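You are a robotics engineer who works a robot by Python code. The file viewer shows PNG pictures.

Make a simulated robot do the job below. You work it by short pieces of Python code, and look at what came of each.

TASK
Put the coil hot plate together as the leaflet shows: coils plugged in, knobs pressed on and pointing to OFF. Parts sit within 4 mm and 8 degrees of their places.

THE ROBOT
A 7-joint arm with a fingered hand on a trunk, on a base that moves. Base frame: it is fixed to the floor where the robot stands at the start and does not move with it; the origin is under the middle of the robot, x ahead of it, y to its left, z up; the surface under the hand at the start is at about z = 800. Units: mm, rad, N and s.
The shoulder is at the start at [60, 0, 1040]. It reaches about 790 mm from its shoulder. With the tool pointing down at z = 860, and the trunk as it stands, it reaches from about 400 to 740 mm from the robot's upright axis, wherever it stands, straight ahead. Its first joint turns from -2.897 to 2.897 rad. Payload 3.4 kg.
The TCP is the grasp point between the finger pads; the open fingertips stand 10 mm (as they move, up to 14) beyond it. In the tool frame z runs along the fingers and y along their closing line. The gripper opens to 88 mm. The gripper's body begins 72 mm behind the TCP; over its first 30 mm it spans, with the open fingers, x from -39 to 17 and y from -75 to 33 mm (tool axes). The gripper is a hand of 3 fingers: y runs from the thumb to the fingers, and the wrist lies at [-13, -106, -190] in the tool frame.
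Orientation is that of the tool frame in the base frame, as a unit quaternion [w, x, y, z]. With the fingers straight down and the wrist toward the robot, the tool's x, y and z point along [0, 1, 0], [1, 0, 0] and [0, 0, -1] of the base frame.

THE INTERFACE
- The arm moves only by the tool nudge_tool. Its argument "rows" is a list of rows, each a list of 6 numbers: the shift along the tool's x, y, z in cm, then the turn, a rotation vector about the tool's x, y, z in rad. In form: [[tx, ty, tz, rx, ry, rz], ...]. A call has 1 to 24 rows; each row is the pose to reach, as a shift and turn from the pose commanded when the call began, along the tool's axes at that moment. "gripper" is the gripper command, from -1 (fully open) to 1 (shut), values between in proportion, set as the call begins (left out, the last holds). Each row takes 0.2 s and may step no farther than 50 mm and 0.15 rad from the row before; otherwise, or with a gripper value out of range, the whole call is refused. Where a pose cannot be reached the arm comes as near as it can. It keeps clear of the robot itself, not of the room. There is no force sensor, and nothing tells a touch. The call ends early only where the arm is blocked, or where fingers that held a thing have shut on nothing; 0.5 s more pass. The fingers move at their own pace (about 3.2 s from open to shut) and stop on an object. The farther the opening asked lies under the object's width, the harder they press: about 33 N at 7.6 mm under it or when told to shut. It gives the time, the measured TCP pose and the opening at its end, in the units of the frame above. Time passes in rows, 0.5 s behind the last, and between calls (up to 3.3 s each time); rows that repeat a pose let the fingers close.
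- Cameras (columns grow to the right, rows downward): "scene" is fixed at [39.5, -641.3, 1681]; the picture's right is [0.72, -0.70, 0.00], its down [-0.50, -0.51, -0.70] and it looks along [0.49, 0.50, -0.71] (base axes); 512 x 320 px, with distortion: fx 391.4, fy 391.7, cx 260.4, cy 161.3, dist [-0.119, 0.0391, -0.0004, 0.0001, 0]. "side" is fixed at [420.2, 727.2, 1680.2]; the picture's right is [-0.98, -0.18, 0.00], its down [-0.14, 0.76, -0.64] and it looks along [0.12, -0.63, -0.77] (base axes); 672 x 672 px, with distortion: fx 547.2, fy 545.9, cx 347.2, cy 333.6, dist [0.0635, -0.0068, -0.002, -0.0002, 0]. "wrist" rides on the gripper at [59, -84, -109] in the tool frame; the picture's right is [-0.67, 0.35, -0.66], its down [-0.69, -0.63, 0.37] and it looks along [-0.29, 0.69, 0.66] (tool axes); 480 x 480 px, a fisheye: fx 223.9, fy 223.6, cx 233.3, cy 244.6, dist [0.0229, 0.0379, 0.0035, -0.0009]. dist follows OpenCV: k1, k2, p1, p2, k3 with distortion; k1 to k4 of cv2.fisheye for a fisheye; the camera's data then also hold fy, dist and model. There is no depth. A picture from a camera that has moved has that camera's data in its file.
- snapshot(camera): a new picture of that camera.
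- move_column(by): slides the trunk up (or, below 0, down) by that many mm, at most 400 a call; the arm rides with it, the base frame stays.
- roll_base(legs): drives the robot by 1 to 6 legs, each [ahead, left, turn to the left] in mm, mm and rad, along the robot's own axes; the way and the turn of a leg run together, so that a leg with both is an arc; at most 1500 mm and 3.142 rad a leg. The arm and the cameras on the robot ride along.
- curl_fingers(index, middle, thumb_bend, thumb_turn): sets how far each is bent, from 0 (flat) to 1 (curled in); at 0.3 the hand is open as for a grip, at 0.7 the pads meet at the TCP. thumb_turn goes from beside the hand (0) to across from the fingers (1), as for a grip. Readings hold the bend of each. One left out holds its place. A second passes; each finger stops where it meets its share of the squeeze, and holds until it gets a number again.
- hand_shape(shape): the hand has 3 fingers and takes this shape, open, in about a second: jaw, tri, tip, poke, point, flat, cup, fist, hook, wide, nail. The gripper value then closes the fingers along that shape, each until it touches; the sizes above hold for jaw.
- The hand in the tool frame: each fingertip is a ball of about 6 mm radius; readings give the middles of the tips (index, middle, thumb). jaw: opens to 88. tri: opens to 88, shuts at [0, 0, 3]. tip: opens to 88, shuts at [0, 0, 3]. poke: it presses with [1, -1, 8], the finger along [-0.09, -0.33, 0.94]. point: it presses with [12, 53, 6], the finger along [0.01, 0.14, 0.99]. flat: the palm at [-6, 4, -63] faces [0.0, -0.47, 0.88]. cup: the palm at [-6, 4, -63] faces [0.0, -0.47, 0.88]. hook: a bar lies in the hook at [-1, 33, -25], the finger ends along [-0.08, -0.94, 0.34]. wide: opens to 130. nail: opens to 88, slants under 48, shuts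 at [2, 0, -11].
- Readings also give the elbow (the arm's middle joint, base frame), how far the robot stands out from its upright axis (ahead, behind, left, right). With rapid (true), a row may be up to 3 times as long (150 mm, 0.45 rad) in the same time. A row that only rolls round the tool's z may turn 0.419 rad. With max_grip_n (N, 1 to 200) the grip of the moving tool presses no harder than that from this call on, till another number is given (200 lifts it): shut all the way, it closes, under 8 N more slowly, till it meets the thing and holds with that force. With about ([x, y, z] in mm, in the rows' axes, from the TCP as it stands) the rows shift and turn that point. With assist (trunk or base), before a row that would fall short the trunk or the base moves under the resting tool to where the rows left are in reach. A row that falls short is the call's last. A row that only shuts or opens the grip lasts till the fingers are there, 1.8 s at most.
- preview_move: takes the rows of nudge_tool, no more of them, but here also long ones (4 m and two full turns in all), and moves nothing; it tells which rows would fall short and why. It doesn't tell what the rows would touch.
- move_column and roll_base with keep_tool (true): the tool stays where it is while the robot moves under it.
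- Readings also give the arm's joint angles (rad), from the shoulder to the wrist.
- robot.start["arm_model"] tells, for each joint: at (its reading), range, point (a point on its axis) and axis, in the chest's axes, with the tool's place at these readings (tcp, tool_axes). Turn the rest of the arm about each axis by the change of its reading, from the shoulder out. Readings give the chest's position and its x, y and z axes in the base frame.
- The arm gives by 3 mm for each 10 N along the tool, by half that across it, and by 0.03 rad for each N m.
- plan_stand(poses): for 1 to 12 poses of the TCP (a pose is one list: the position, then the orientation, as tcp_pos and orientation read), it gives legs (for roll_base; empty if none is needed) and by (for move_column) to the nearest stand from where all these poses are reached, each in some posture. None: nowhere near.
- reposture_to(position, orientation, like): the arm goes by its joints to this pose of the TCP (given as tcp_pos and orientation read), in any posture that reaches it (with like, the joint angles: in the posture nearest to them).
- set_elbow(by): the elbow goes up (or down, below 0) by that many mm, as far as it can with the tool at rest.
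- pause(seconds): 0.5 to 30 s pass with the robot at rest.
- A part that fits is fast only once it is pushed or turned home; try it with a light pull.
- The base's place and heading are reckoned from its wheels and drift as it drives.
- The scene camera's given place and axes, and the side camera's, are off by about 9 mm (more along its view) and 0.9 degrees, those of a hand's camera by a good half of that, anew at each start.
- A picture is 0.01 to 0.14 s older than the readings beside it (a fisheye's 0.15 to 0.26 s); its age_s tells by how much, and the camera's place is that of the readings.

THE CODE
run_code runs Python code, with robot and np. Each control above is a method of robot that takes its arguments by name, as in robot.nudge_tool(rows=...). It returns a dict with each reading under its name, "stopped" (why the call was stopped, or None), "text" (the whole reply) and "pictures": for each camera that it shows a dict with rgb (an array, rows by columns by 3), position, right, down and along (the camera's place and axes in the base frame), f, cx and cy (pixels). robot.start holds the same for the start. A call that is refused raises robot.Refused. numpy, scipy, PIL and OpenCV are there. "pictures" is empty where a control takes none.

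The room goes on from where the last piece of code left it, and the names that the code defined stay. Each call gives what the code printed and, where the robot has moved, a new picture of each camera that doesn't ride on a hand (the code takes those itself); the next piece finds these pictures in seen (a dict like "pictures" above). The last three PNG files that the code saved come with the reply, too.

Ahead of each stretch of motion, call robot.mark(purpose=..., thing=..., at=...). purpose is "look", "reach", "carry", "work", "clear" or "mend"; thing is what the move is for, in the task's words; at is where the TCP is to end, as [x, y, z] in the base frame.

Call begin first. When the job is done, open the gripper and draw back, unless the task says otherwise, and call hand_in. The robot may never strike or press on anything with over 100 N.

Request:
begin()

```text
The code runs in /workdir/runs/start0.
time_s: 0.0
tcp_pos: [452.9, 103.2, 1111.7]
orientation: [0.0, 0.707, 0.707, 0.0]
grip_width: 87.7
shape: jaw
bend: [0.3, 0.3, 0.3, 0.97]
fingertips: [[5.7, 48.8, 1.4], [-9.7, 50.4, 3.3], [0.4, -49.7, 0.8]]
joint angles: [-0.232, -0.176, 0.063, 1.862, -0.223, 0.845, 0.393]
elbow: [48.5, -2.4, 1302.5]
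trunk travel left (down, up): [-513.0, 77.0]
robot x, y, heading: [-0.7, -3.0, 0.001]
stands out: [516.0, 245.0, 239.0, 236.0]
chest position: [-0.8, 0.3, 1040.3]
chest axes: [[1.0, 0.0, 0.0005], [0.0, 1.0, -0.0006], [-0.0005, 0.0006, 1.0]]
at 0 s; pictures: scene, side
```

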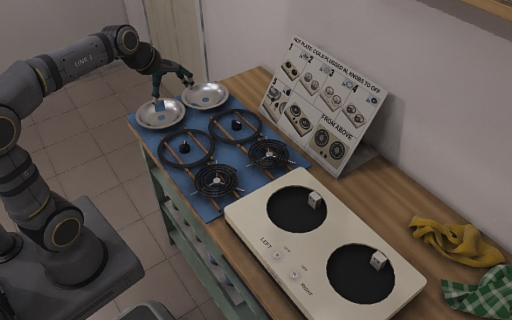

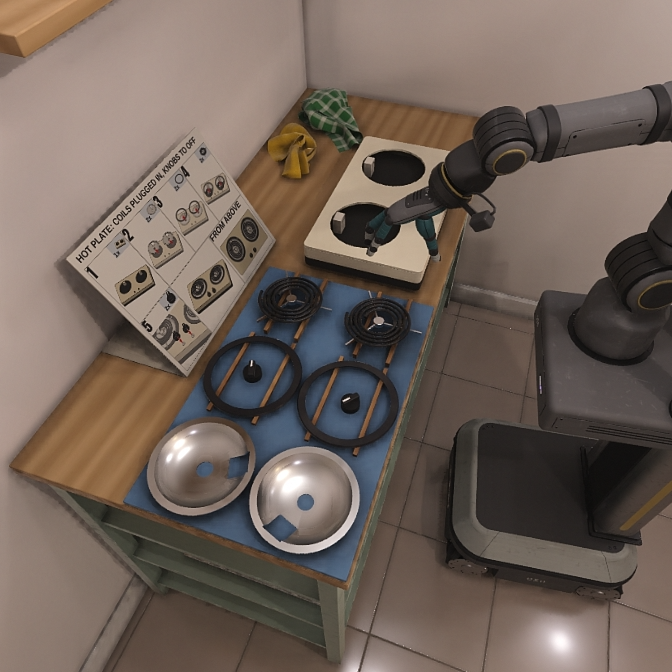

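```python
from PIL import Image
import cv2, json
print(robot.start.keys())
print(robot.start['arm_model'])
P=robot.start['pictures']
for k in P: print(k,{a:b for a,b in P[k].items() if a!='rgb'})
r=robot.snapshot(camera='wrist')
print(r['text'])
W0=r['pictures']['wrist']
print({a:b for a,b in W0.items() if a!='rgb'})
def crop(im,box,s,name):
    I=Image.fromarray(im).crop(box); I=I.resize((int(I.width*s),int(I.height*s)),Image.BICUBIC); I.save(name)
crop(P['side']['rgb'],(55,120,295,390),5,'a.png')
crop(P['scene']['rgb'],(250,25,400,185),7,'b.png')
crop(W0['rgb'],(0,0,480,480),2,'c.png')
```

```text
dict_keys(['stopped', 'text', 'time_s', 'tcp_pos', 'orientation', 'grip_width', 'shape', 'bend', 'fingertips', 'joint angles', 'elbow', 'trunk travel left (down, up)', 'robot x, y, heading', 'stands out', 'chest position', 'chest axes', 'pictures', 'arm_model'])
{'at': [-0.23213, -0.17628, 0.06266, 1.86192, -0.22323, 0.84422, 0.39322], 'range': [[-2.86234, 2.86234], [-1.46608, 2.05949], [-2.56563, 2.56563], [0.03491, 2.56563], [-2.86234, 2.86234], [-2.00713, 2.00713], [-3.00197, 3.00197]], 'point': [[60.5, -0.6, -153.2], [60.6, -0.7, 0.3], [47.3, -3.9, 77.2], [48.5, -1.5, 262.7], [146.7, 28.4, 285.2], [347.6, 89.0, 260.9], [389.7, 89.0, 205.0]], 'axis': [[-0.0005, 0.0006, -1.0], [-0.23, 0.9732, 0.0008], [-0.1702, -0.041, 0.9846], [-0.2896, 0.9571, -0.0102], [0.9511, 0.2866, -0.1153], [-0.3062, 0.9238, -0.2299], [0.6015, 0.0006, -0.7989]], 'slides': [False, False, False, False, False, False, False], 'tcp': [453.4, 101.8, 71.0], 'tool_axes': [[-0.0001, 1.0, 0.0006], [1.0, 0.0001, -0.0005], [-0.0005, 0.0006, -1.0]]}
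scene {'position': array([  39.5, -641.3, 1681. ]), 'right': array([ 0.7172, -0.6969,  0.    ]), 'down': array([-0.4958, -0.5102, -0.7028]), 'along': array([ 0.4898,  0.504 , -0.7114]), 'f': 391.4, 'cx': 260.4, 'cy': 161.3, 'fy': 391.7, 'dist': array([-1.19e-01,  3.91e-02, -4.00e-04,  1.00e-04,  0.00e+00]), 'model': 'radial', 'age_s': 0.092}
wrist {'position': array([ 367.1,  162.8, 1219.2]), 'right': array([ 0.3477, -0.6686,  0.6573]), 'down': array([-0.6299, -0.686 , -0.3644]), 'along': array([ 0.6945, -0.2873, -0.6596]), 'f': 223.9, 'cx': 233.3, 'cy': 244.6, 'fy': 223.6, 'dist': array([ 0.0229,  0.0379,  0.0035, -0.0009]), 'model': 'fisheye', 'age_s': 0.249}
side {'position': array([ 420.2,  727.2, 1680.2]), 'right': array([-0.9834, -0.1816,  0.    ]), 'down': array([-0.1401,  0.7584, -0.6365]), 'along': array([ 0.1156, -0.626 , -0.7712]), 'f': 547.2, 'cx': 347.2, 'cy': 333.6, 'fy': 545.9, 'dist': array([ 0.0635, -0.0068, -0.002 , -0.0002,  0.    ]), 'model': 'radial', 'age_s': 0.108}
taken
{'position': array([ 367.1,  162.8, 1219.2]), 'right': array([ 0.3477, -0.6686,  0.6573]), 'down': array([-0.6299, -0.686 , -0.3644]), 'along': array([ 0.6945, -0.2873, -0.6596]), 'f': 223.9, 'cx': 233.3, 'cy': 244.6, 'fy': 223.6, 'dist': array([ 0.0229,  0.0379,  0.0035, -0.0009]), 'model': 'fisheye', 'age_s': 0.249}
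at 0 s; pictures: a.png, b.png, c.png
```

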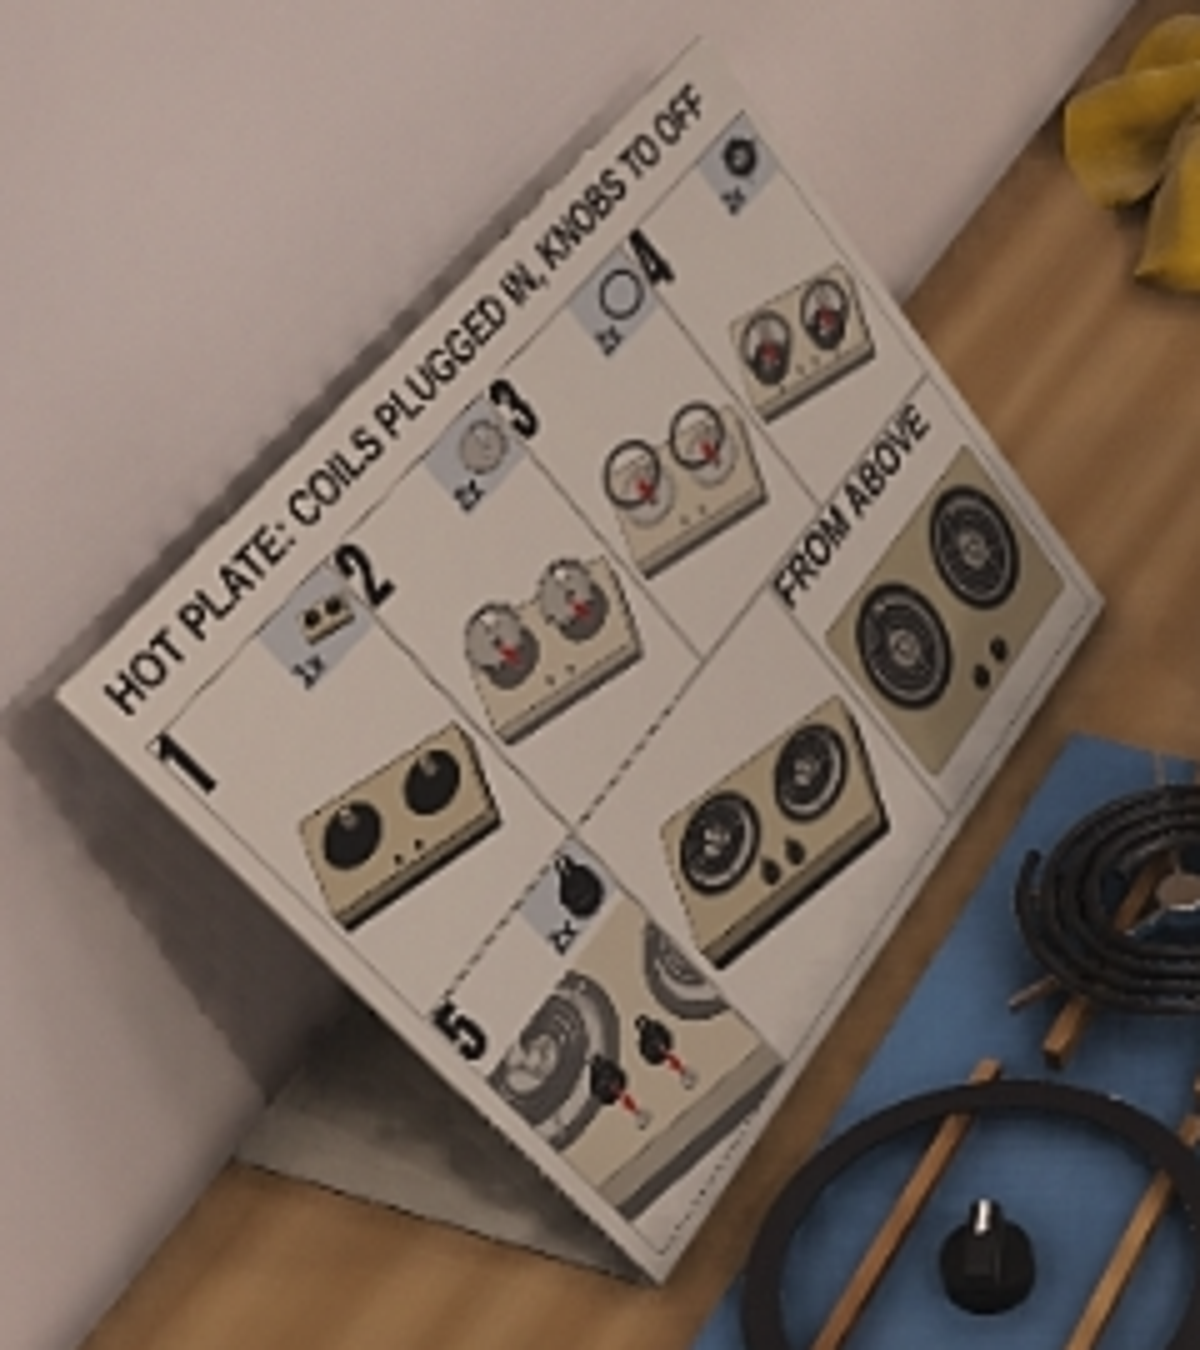

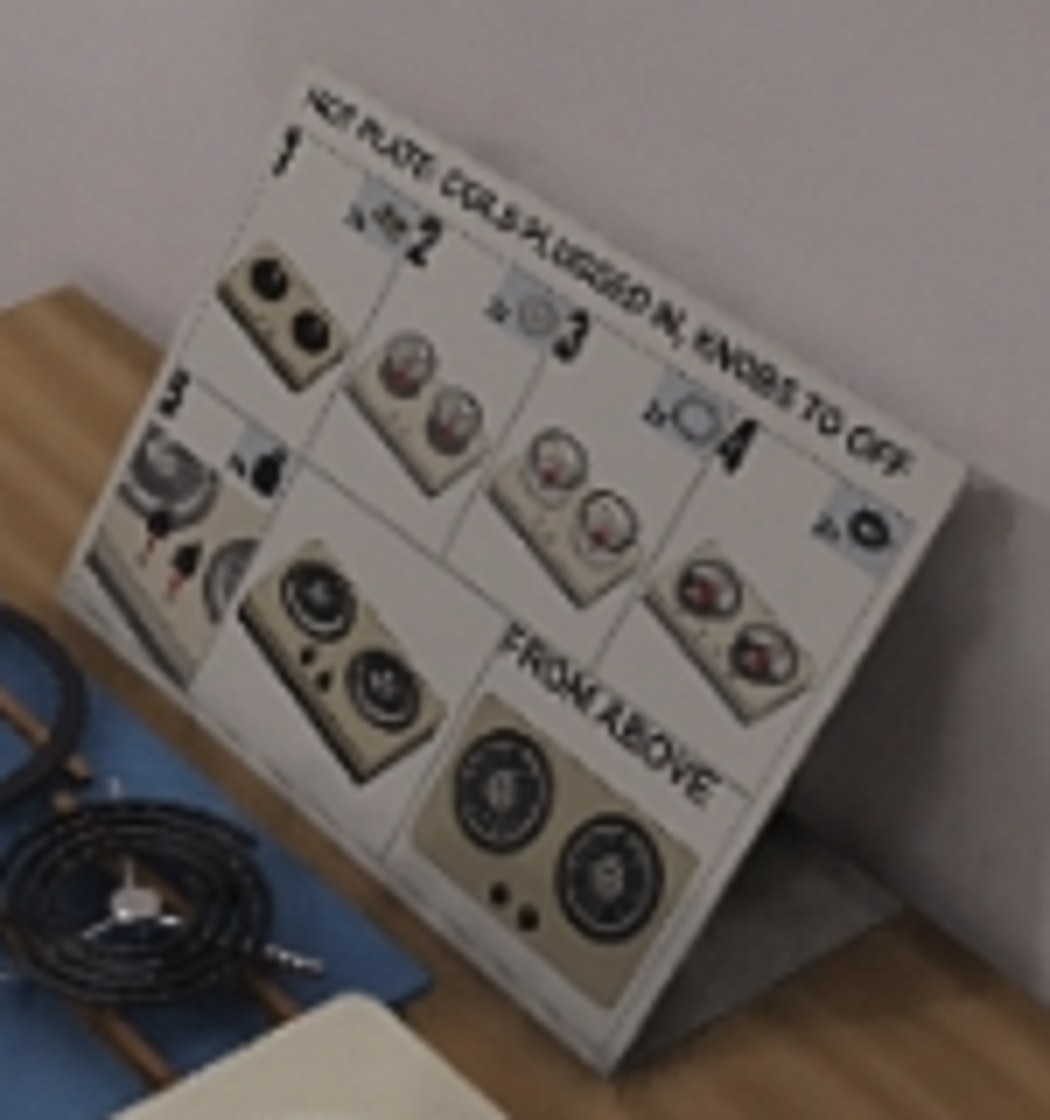

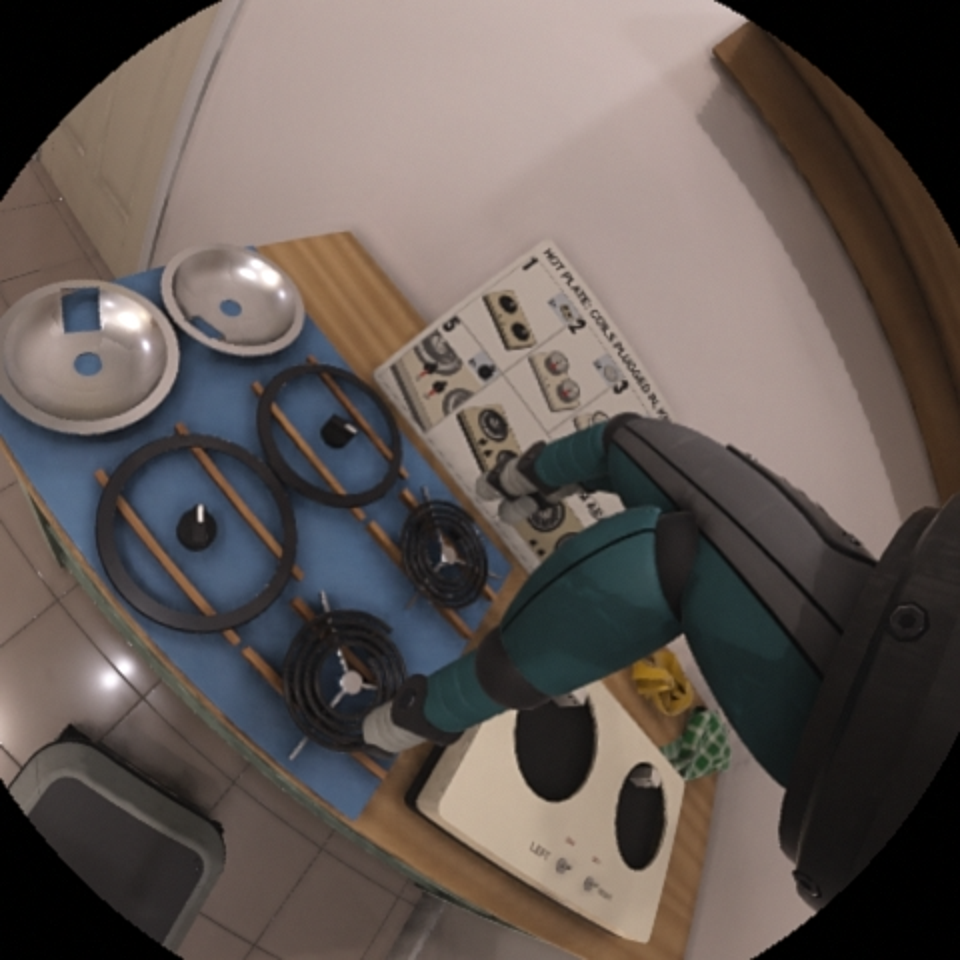

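```python
from scipy.spatial.transform import Rotation as Rot
from scipy.optimize import least_squares
def camR(c): return np.array([c['right'],c['down'],c['along']])
def Kmat(c): return np.array([[c['f'],0,c['cx']],[0,c['fy'],c['cy']],[0,0,1.]])
def proj(c,X):
    X=np.asarray(X,float); sh=X.shape[:-1]
    Y=(X.reshape(-1,3)-c['position'])@camR(c).T
    d=c['dist']
    if c['model']=='fisheye':
        r=np.hypot(Y[:,0],Y[:,1]); th=np.arctan2(r,Y[:,2])
        td=th*(1+d[0]*th**2+d[1]*th**4+d[2]*th**6+d[3]*th**8)
        x=Y[:,0]/np.maximum(r,1e-9)*td; y=Y[:,1]/np.maximum(r,1e-9)*td
    else:
        a=Y[:,0]/Y[:,2]; b=Y[:,1]/Y[:,2]; r2=a*a+b*b
        k=1+d[0]*r2+d[1]*r2**2+d[4]*r2**3
        x=a*k+2*d[2]*a*b+d[3]*(r2+2*a*a); y=b*k+d[2]*(r2+2*b*b)+2*d[3]*a*b
    return np.stack([c['f']*x+c['cx'],c['fy']*y+c['cy']],-1).reshape(sh+(2,))
def ray(c,uv):
    uv=np.asarray(uv,float).reshape(-1,2)
    if c['model']=='fisheye':
        x=(uv[:,0]-c['cx'])/c['f']; y=(uv[:,1]-c['cy'])/c['fy']; td=np.hypot(x,y); th=td.copy(); d=c['dist']
        for i in range(30):
            f=th*(1+d[0]*th**2+d[1]*th**4+d[2]*th**6+d[3]*th**8)-td
            th-=f/(1+3*d[0]*th**2+5*d[1]*th**4+7*d[2]*th**6+9*d[3]*th**8)
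        v=np.stack([np.sin(th)*x/np.maximum(td,1e-9),np.sin(th)*y/np.maximum(td,1e-9),np.cos(th)],-1)
    else:
        n=cv2.undistortPoints(uv.reshape(-1,1,2),Kmat(c),np.array(c['dist'])).reshape(-1,2)
        v=np.c_[n,np.ones(len(n))]
    v=v@camR(c); return v/np.linalg.norm(v,axis=1)[:,None]
def onz(c,uv,z):
    v=ray(c,uv); t=(z-c['position'][2])/v[:,2]; return (c['position']+v*t[:,None]).squeeze()
def tri(obs):
    A=np.zeros((3,3)); b=np.zeros(3)
    for c,uv in obs:
        v=ray(c,uv)[0]; M=np.eye(3)-np.outer(v,v); A+=M; b+=M@c['position']
    X=np.linalg.solve(A,b)
    return X.round(1),[np.round(proj(c,X)-np.array(uv),1).tolist() for c,uv in obs]
from PIL import ImageDraw
def zoom(c,box,s,name=None,pts=None,gam=1.0,step=10,lines=None):
    im=c['rgb'] if isinstance(c,dict) else c
    im=(255*(im/255.)**gam).astype(np.uint8)
    I=Image.fromarray(im).crop(box); I=I.resize((int(I.width*s),int(I.height*s)),Image.BICUBIC)
    D=ImageDraw.Draw(I)
    T=lambda p:((p[0]-box[0]+.5)*s,(p[1]-box[1]+.5)*s)
    for u in range((box[0]//step+1)*step,box[2],step):
        x=T((u,0))[0]; D.line([(x,0),(x,8)],fill=(0,255,0)); D.text((x-8,9),str(u),fill=(0,255,0))
        for v in range((box[1]//step+1)*step,box[3],step):
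            y=T((0,v))[1]; D.point([(x,y),(x+1,y),(x,y+1),(x-1,y),(x,y-1)],fill=(0,255,0))
    for v in range((box[1]//step+1)*step,box[3],step):
        y=T((0,v))[1]; D.line([(0,y),(8,y)],fill=(0,255,0)); D.text((10,y-5),str(v),fill=(0,255,0))
    if pts is not None:
        for p in np.reshape(pts,(-1,2)):
            x,y=T(p); D.ellipse([x-1.5,y-1.5,x+1.5,y+1.5],fill=(255,0,0))
    if lines is not None:
        for L in lines: D.line([T(p) for p in L],fill=(255,0,0))
    if name: I.save(name)
    return I
def ortho(c,z,x0,x1,y0,y1,s,name=None,gam=1.0,step=20):
    # top view: up=+x, left=+y
    xs=x1-(np.arange(int((x1-x0)*s))+.5)/s; ys=y1-(np.arange(int((y1-y0)*s))+.5)/s
    X,Y=np.meshgrid(xs,ys,indexing='ij')
    uv=proj(c,np.stack([X,Y,np.full_like(X,z)],-1)).astype(np.float32)
    im=cv2.remap(c['rgb'],uv[...,0],uv[...,1],cv2.INTER_CUBIC)
    I=Image.fromarray((255*(im/255.)**gam).astype(np.uint8)); D=ImageDraw.Draw(I)
    for x in range(int(np.ceil(x0/step))*step,int(x1),step):
        D.text((2,(x1-x)*s-5),str(x),fill=(0,255,0))
        for y in range(int(np.ceil(y0/step))*step,int(y1),step):
            u,v=(y1-y)*s,(x1-x)*s; D.line([(u-2,v),(u+2,v)],fill=(0,255,0)); D.line([(u,v-2),(u,v+2)],fill=(0,255,0))
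    for y in range(int(np.ceil(y0/step))*step,int(y1),step): D.text(((y1-y)*s-10,2),str(y),fill=(0,255,0))
    if name: I.save(name)
    return I
S0=P['side']; C0=P['scene']
zoom(S0,(240,265,440,365),7,'a.png',gam=.6)
zoom(S0,(130,325,410,565),5,'b.png',gam=.8)
zoom(C0,(215,160,435,320),6,'c.png',gam=.7)
```

```text
at 0 s; pictures: a.png, b.png, c.png
```

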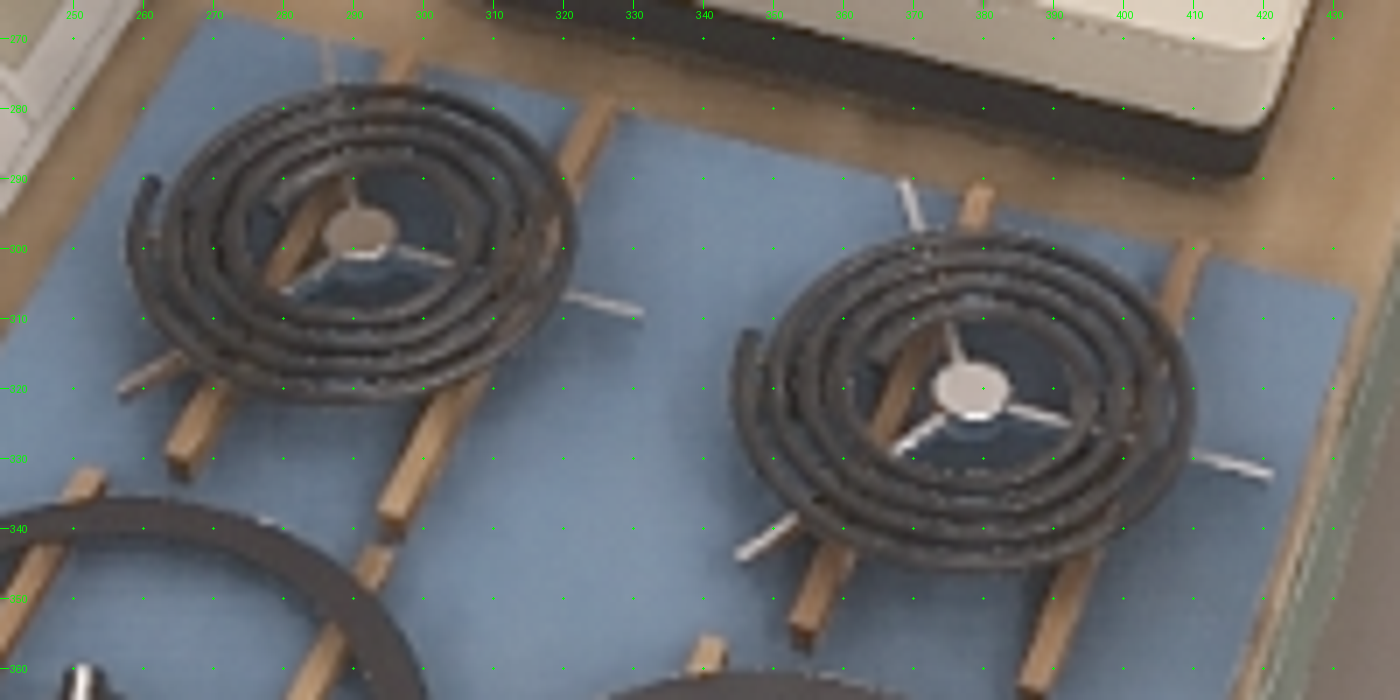

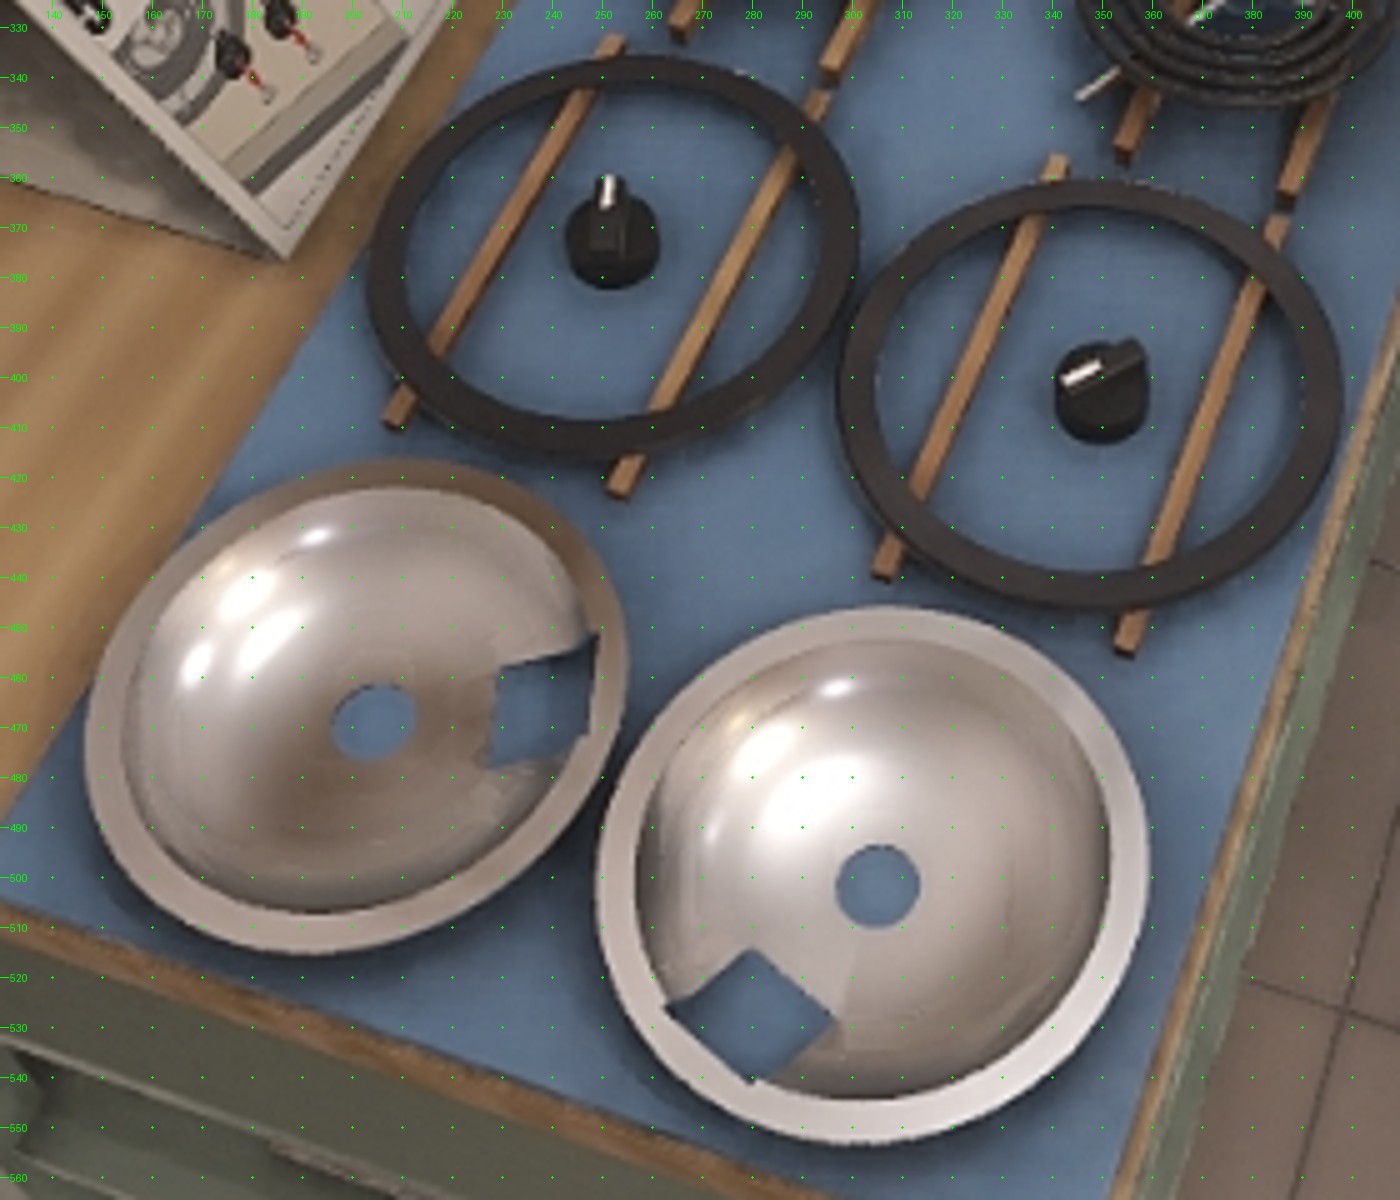

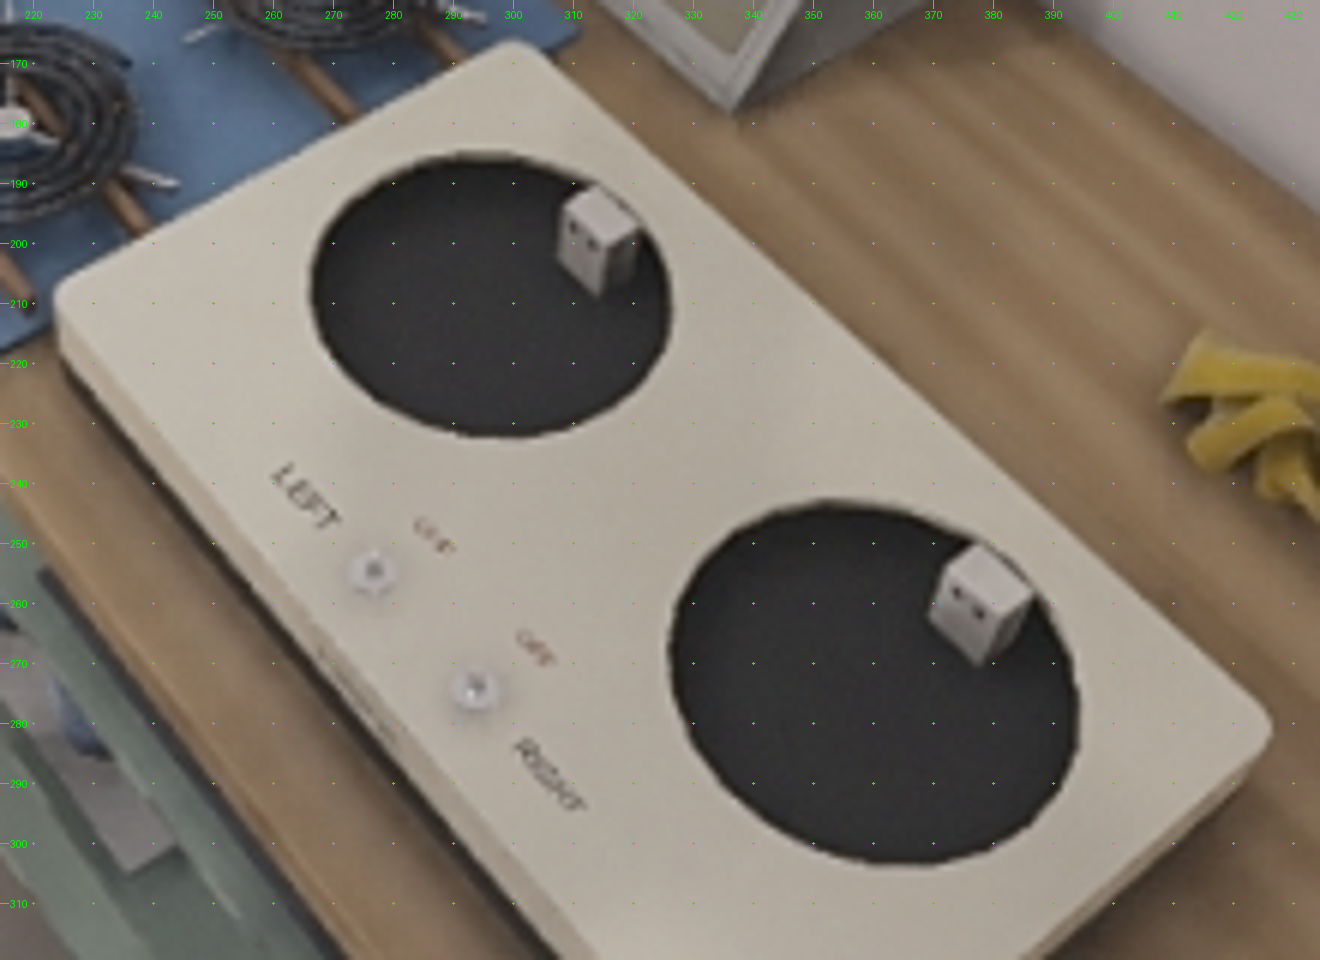

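```python
def avg(cam,n=6):
    ims=[robot.snapshot(camera=cam)['pictures'][cam] for i in range(n)]
    c=dict(ims[-1]); c['rgb']=np.mean([i['rgb'].astype(float) for i in ims],0).round().astype(np.uint8)
    return c,ims
Wa,ims=avg('wrist',3)
print(np.abs(ims[0]['rgb'].astype(float)-ims[1]['rgb']).mean())
zoom(Wa,(125,230,265,400),8,'a.png',gam=.55)
zoom(C0,(180,125,310,210),10,'b.png',gam=.55)
# rectify leaflet
src=np.float32([[55+55/5,120+692/5],[55+705/5,120+30/5],[55+1107/5,120+602/5],[55+660/5,120+1287/5]])-.5
H=cv2.getPerspectiveTransform(src,np.float32([[0,0],[1500,0],[1500,1050],[0,1050]]))
Image.fromarray(cv2.warpPerspective((255*(S0['rgb']/255.)**.7).astype(np.uint8),H,(1500,1050),flags=cv2.INTER_CUBIC)).save('c.png')
```

```text
2.3612847222222224
at 0 s; pictures: a.png, b.png, c.png
```

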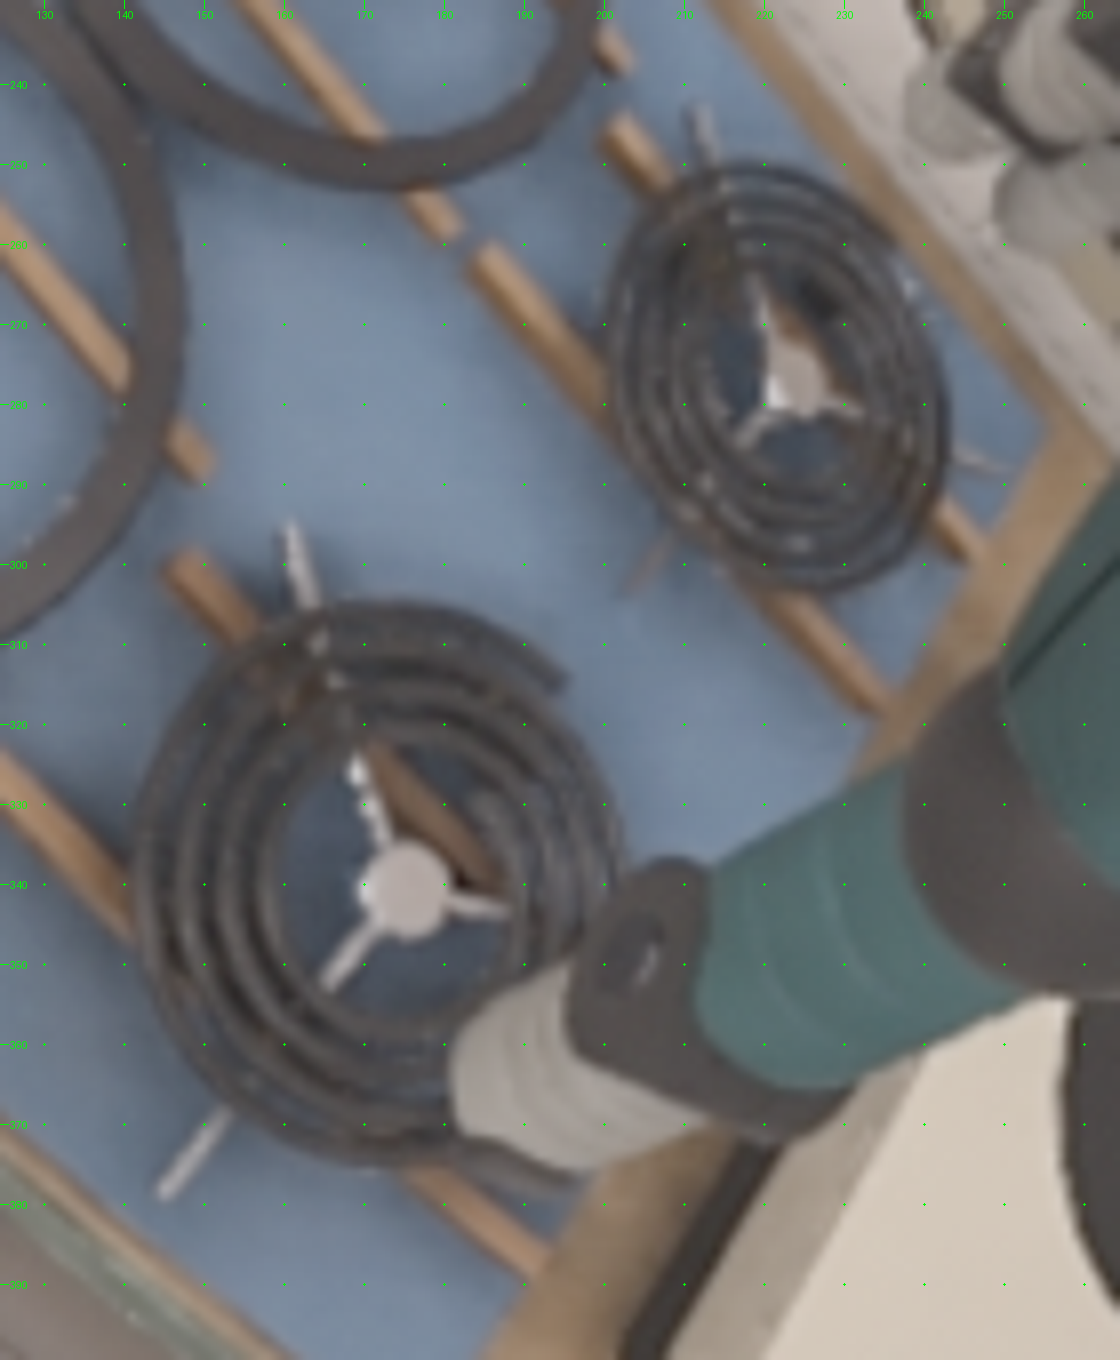

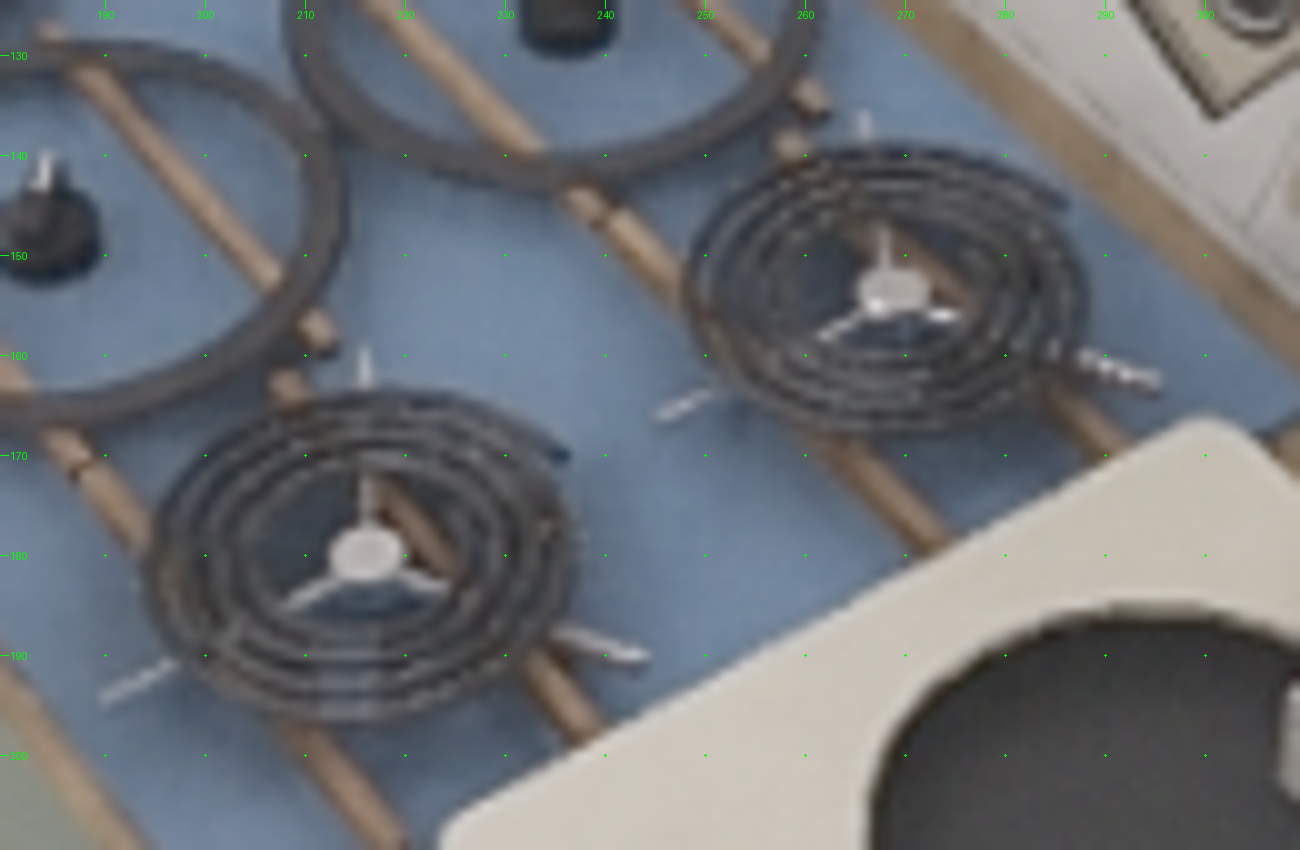

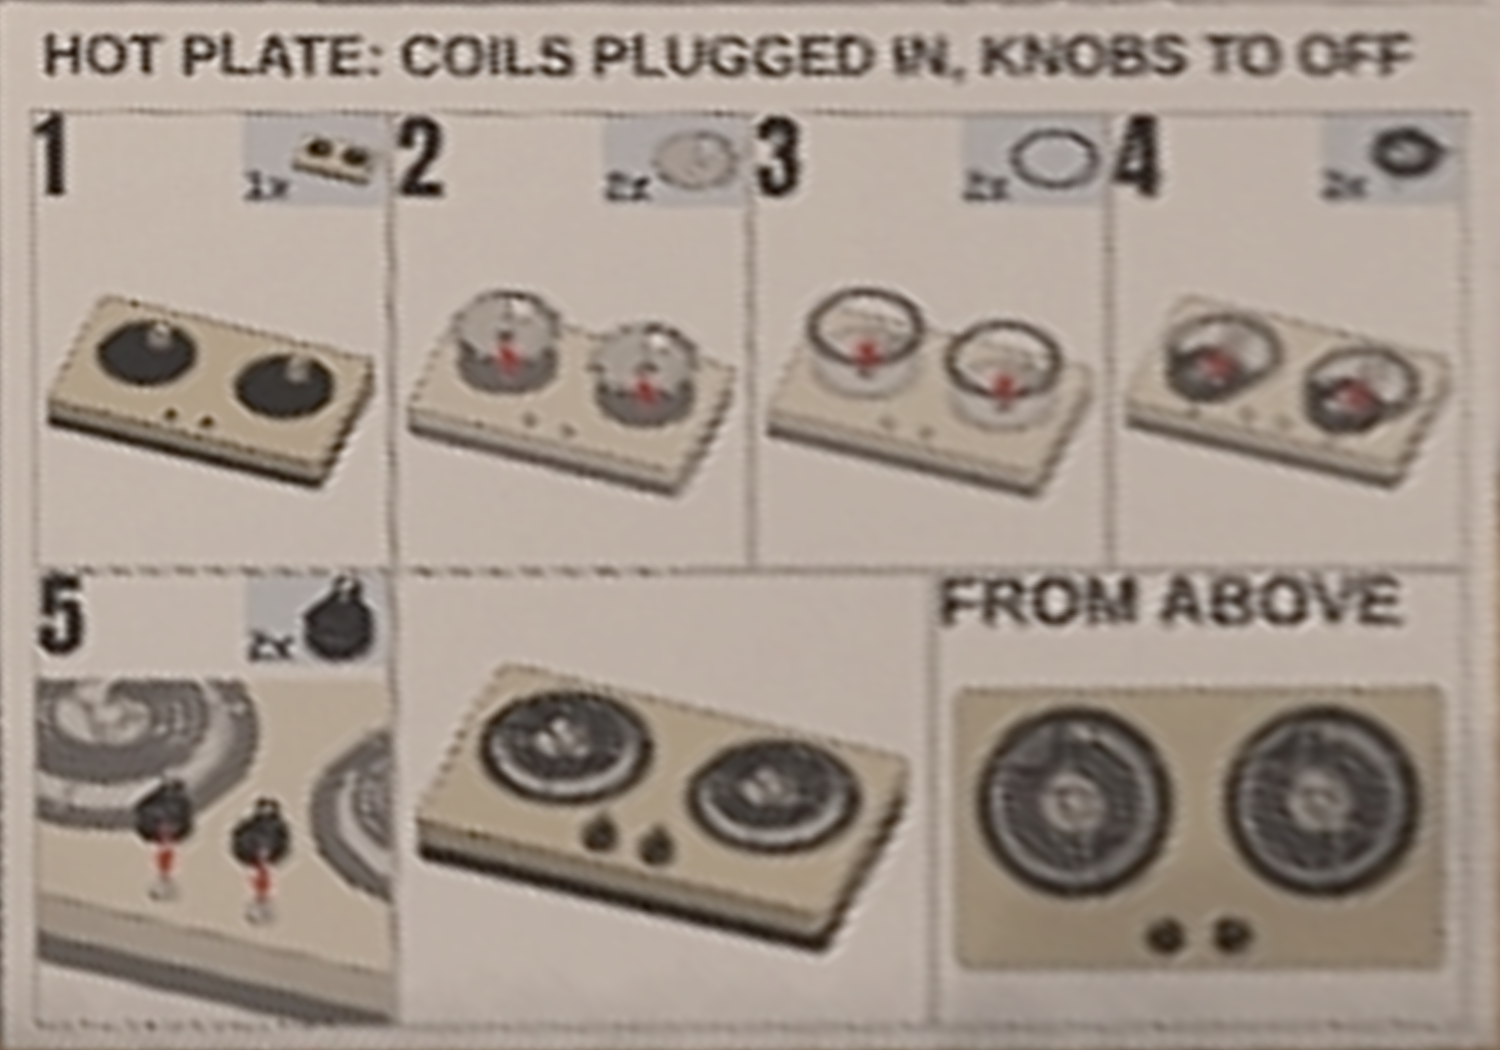

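```python
Sa,_=avg('side',4); Ca,_=avg('scene',4)
zoom(Sa,(295,125,470,295),8,'a.png',gam=.7)
zoom(Ca,(120,60,270,175),9,'b.png',gam=.7)
zoom(Wa,(0,105,210,325),6,'c.png',gam=.7)
```

```text
at 0 s; pictures: a.png, b.png, c.png
```

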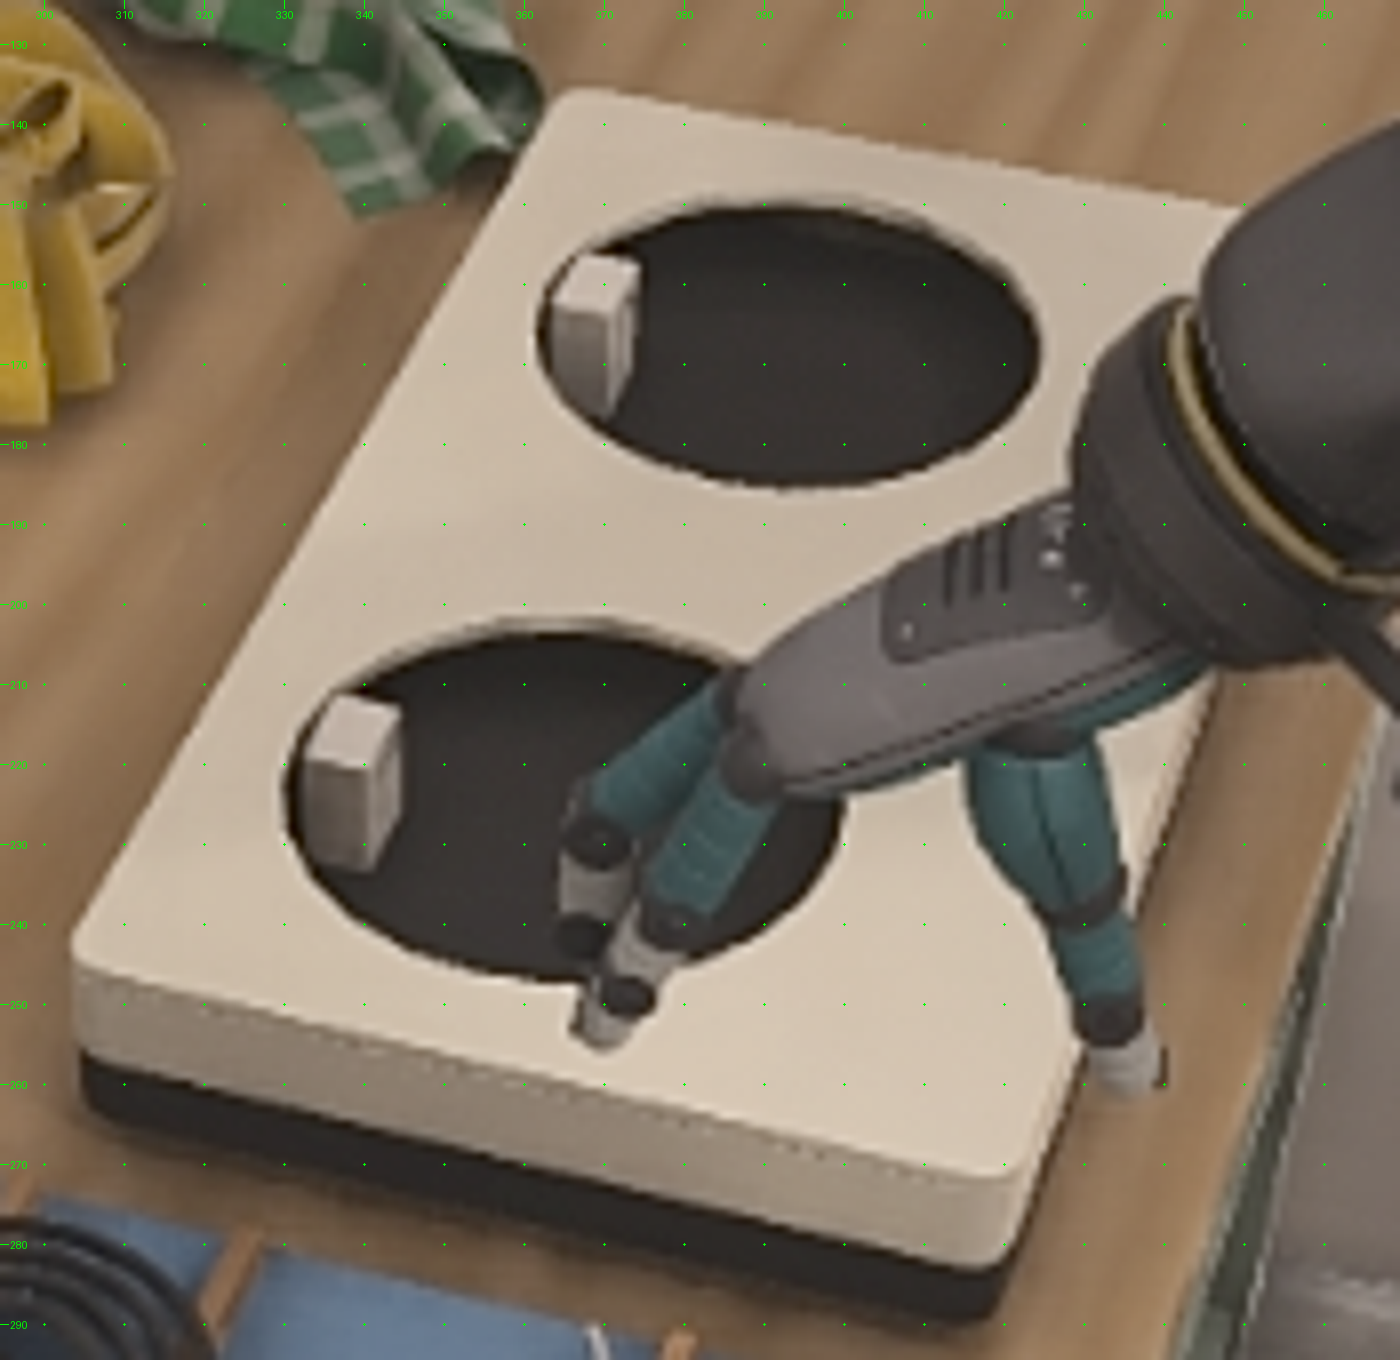

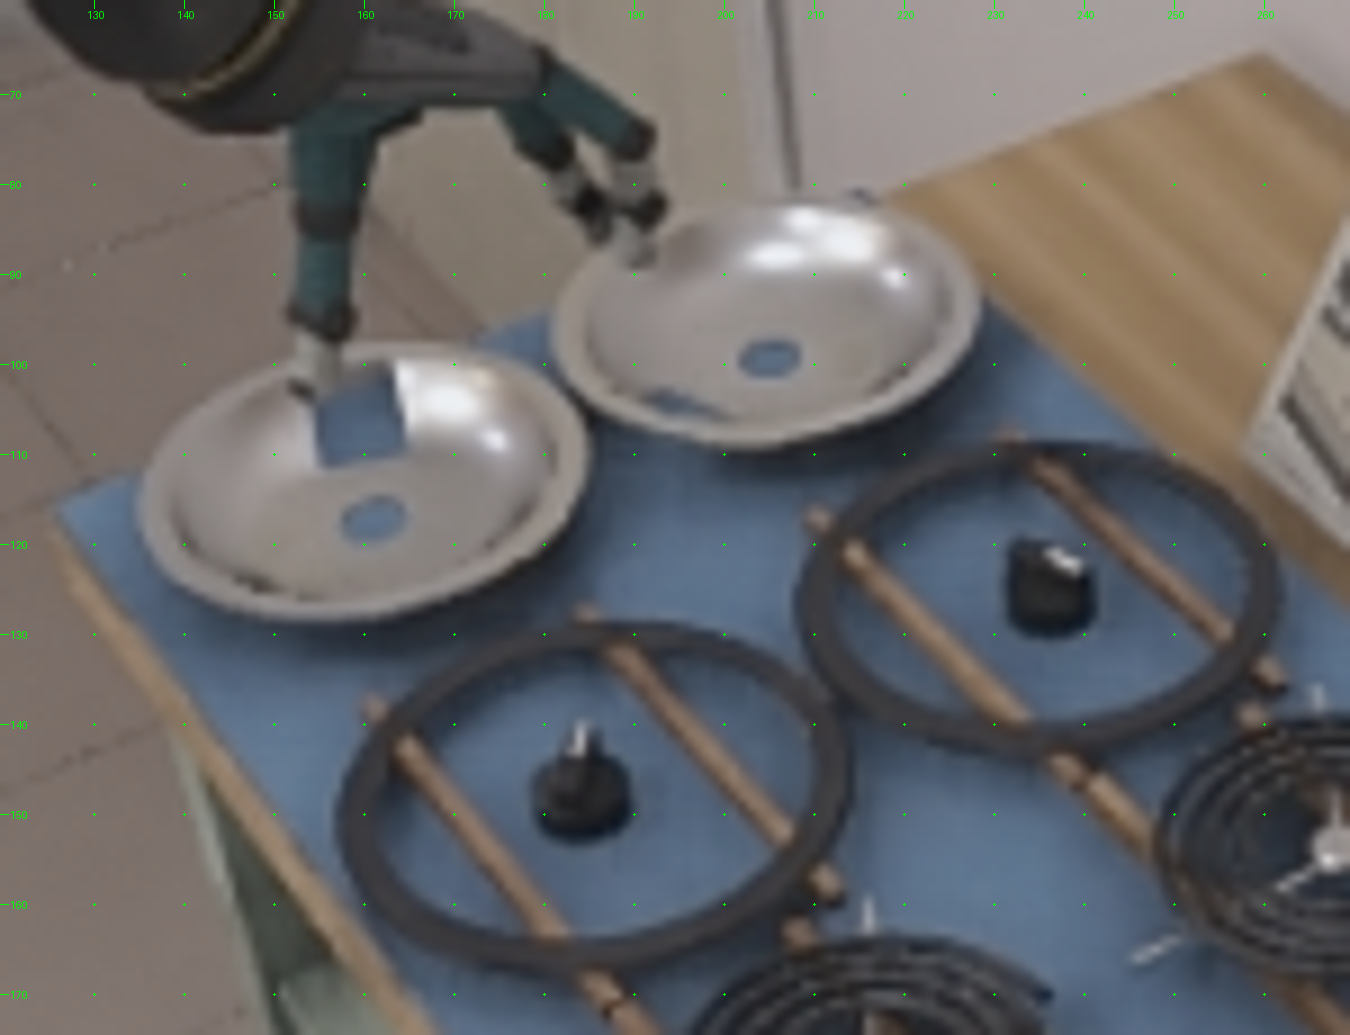

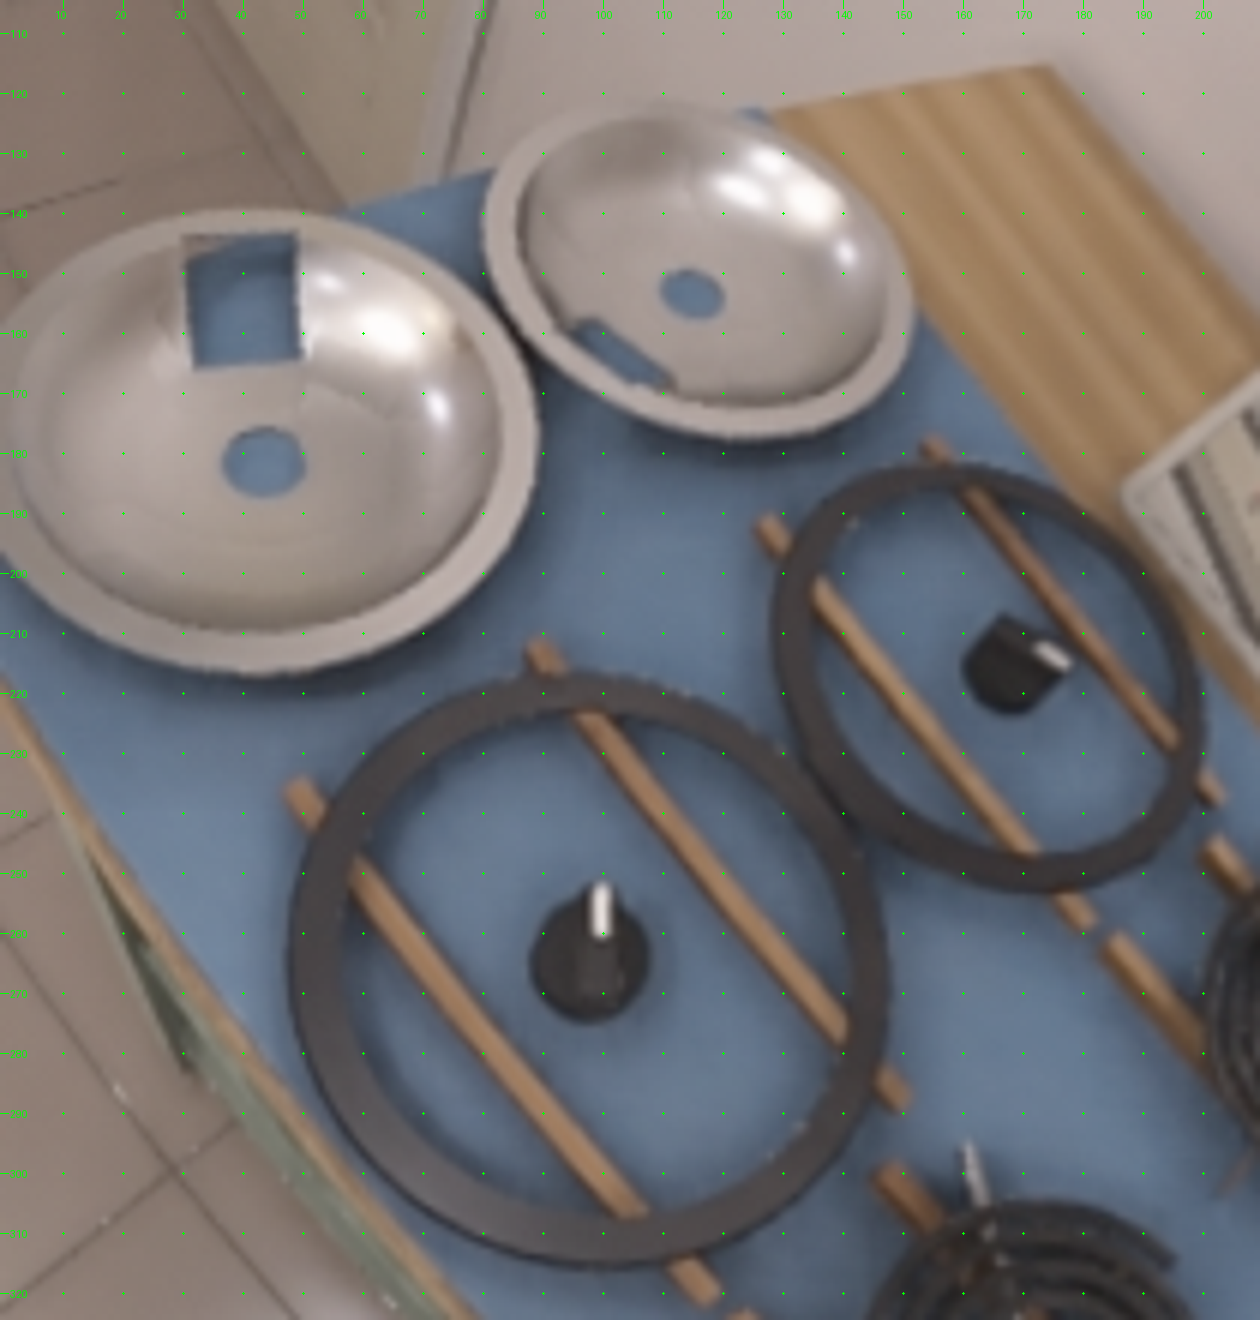

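```python
zoom(Wa,(195,325,365,480),8,'a.png',gam=.8)
zoom(Ca,(255,230,320,300),16,'b.png',gam=1.3,step=5)
zoom(Sa,(0,400,400,620),3.5,'c.png',gam=.8,step=20)
```

```text
at 0 s; pictures: a.png, b.png, c.png
```

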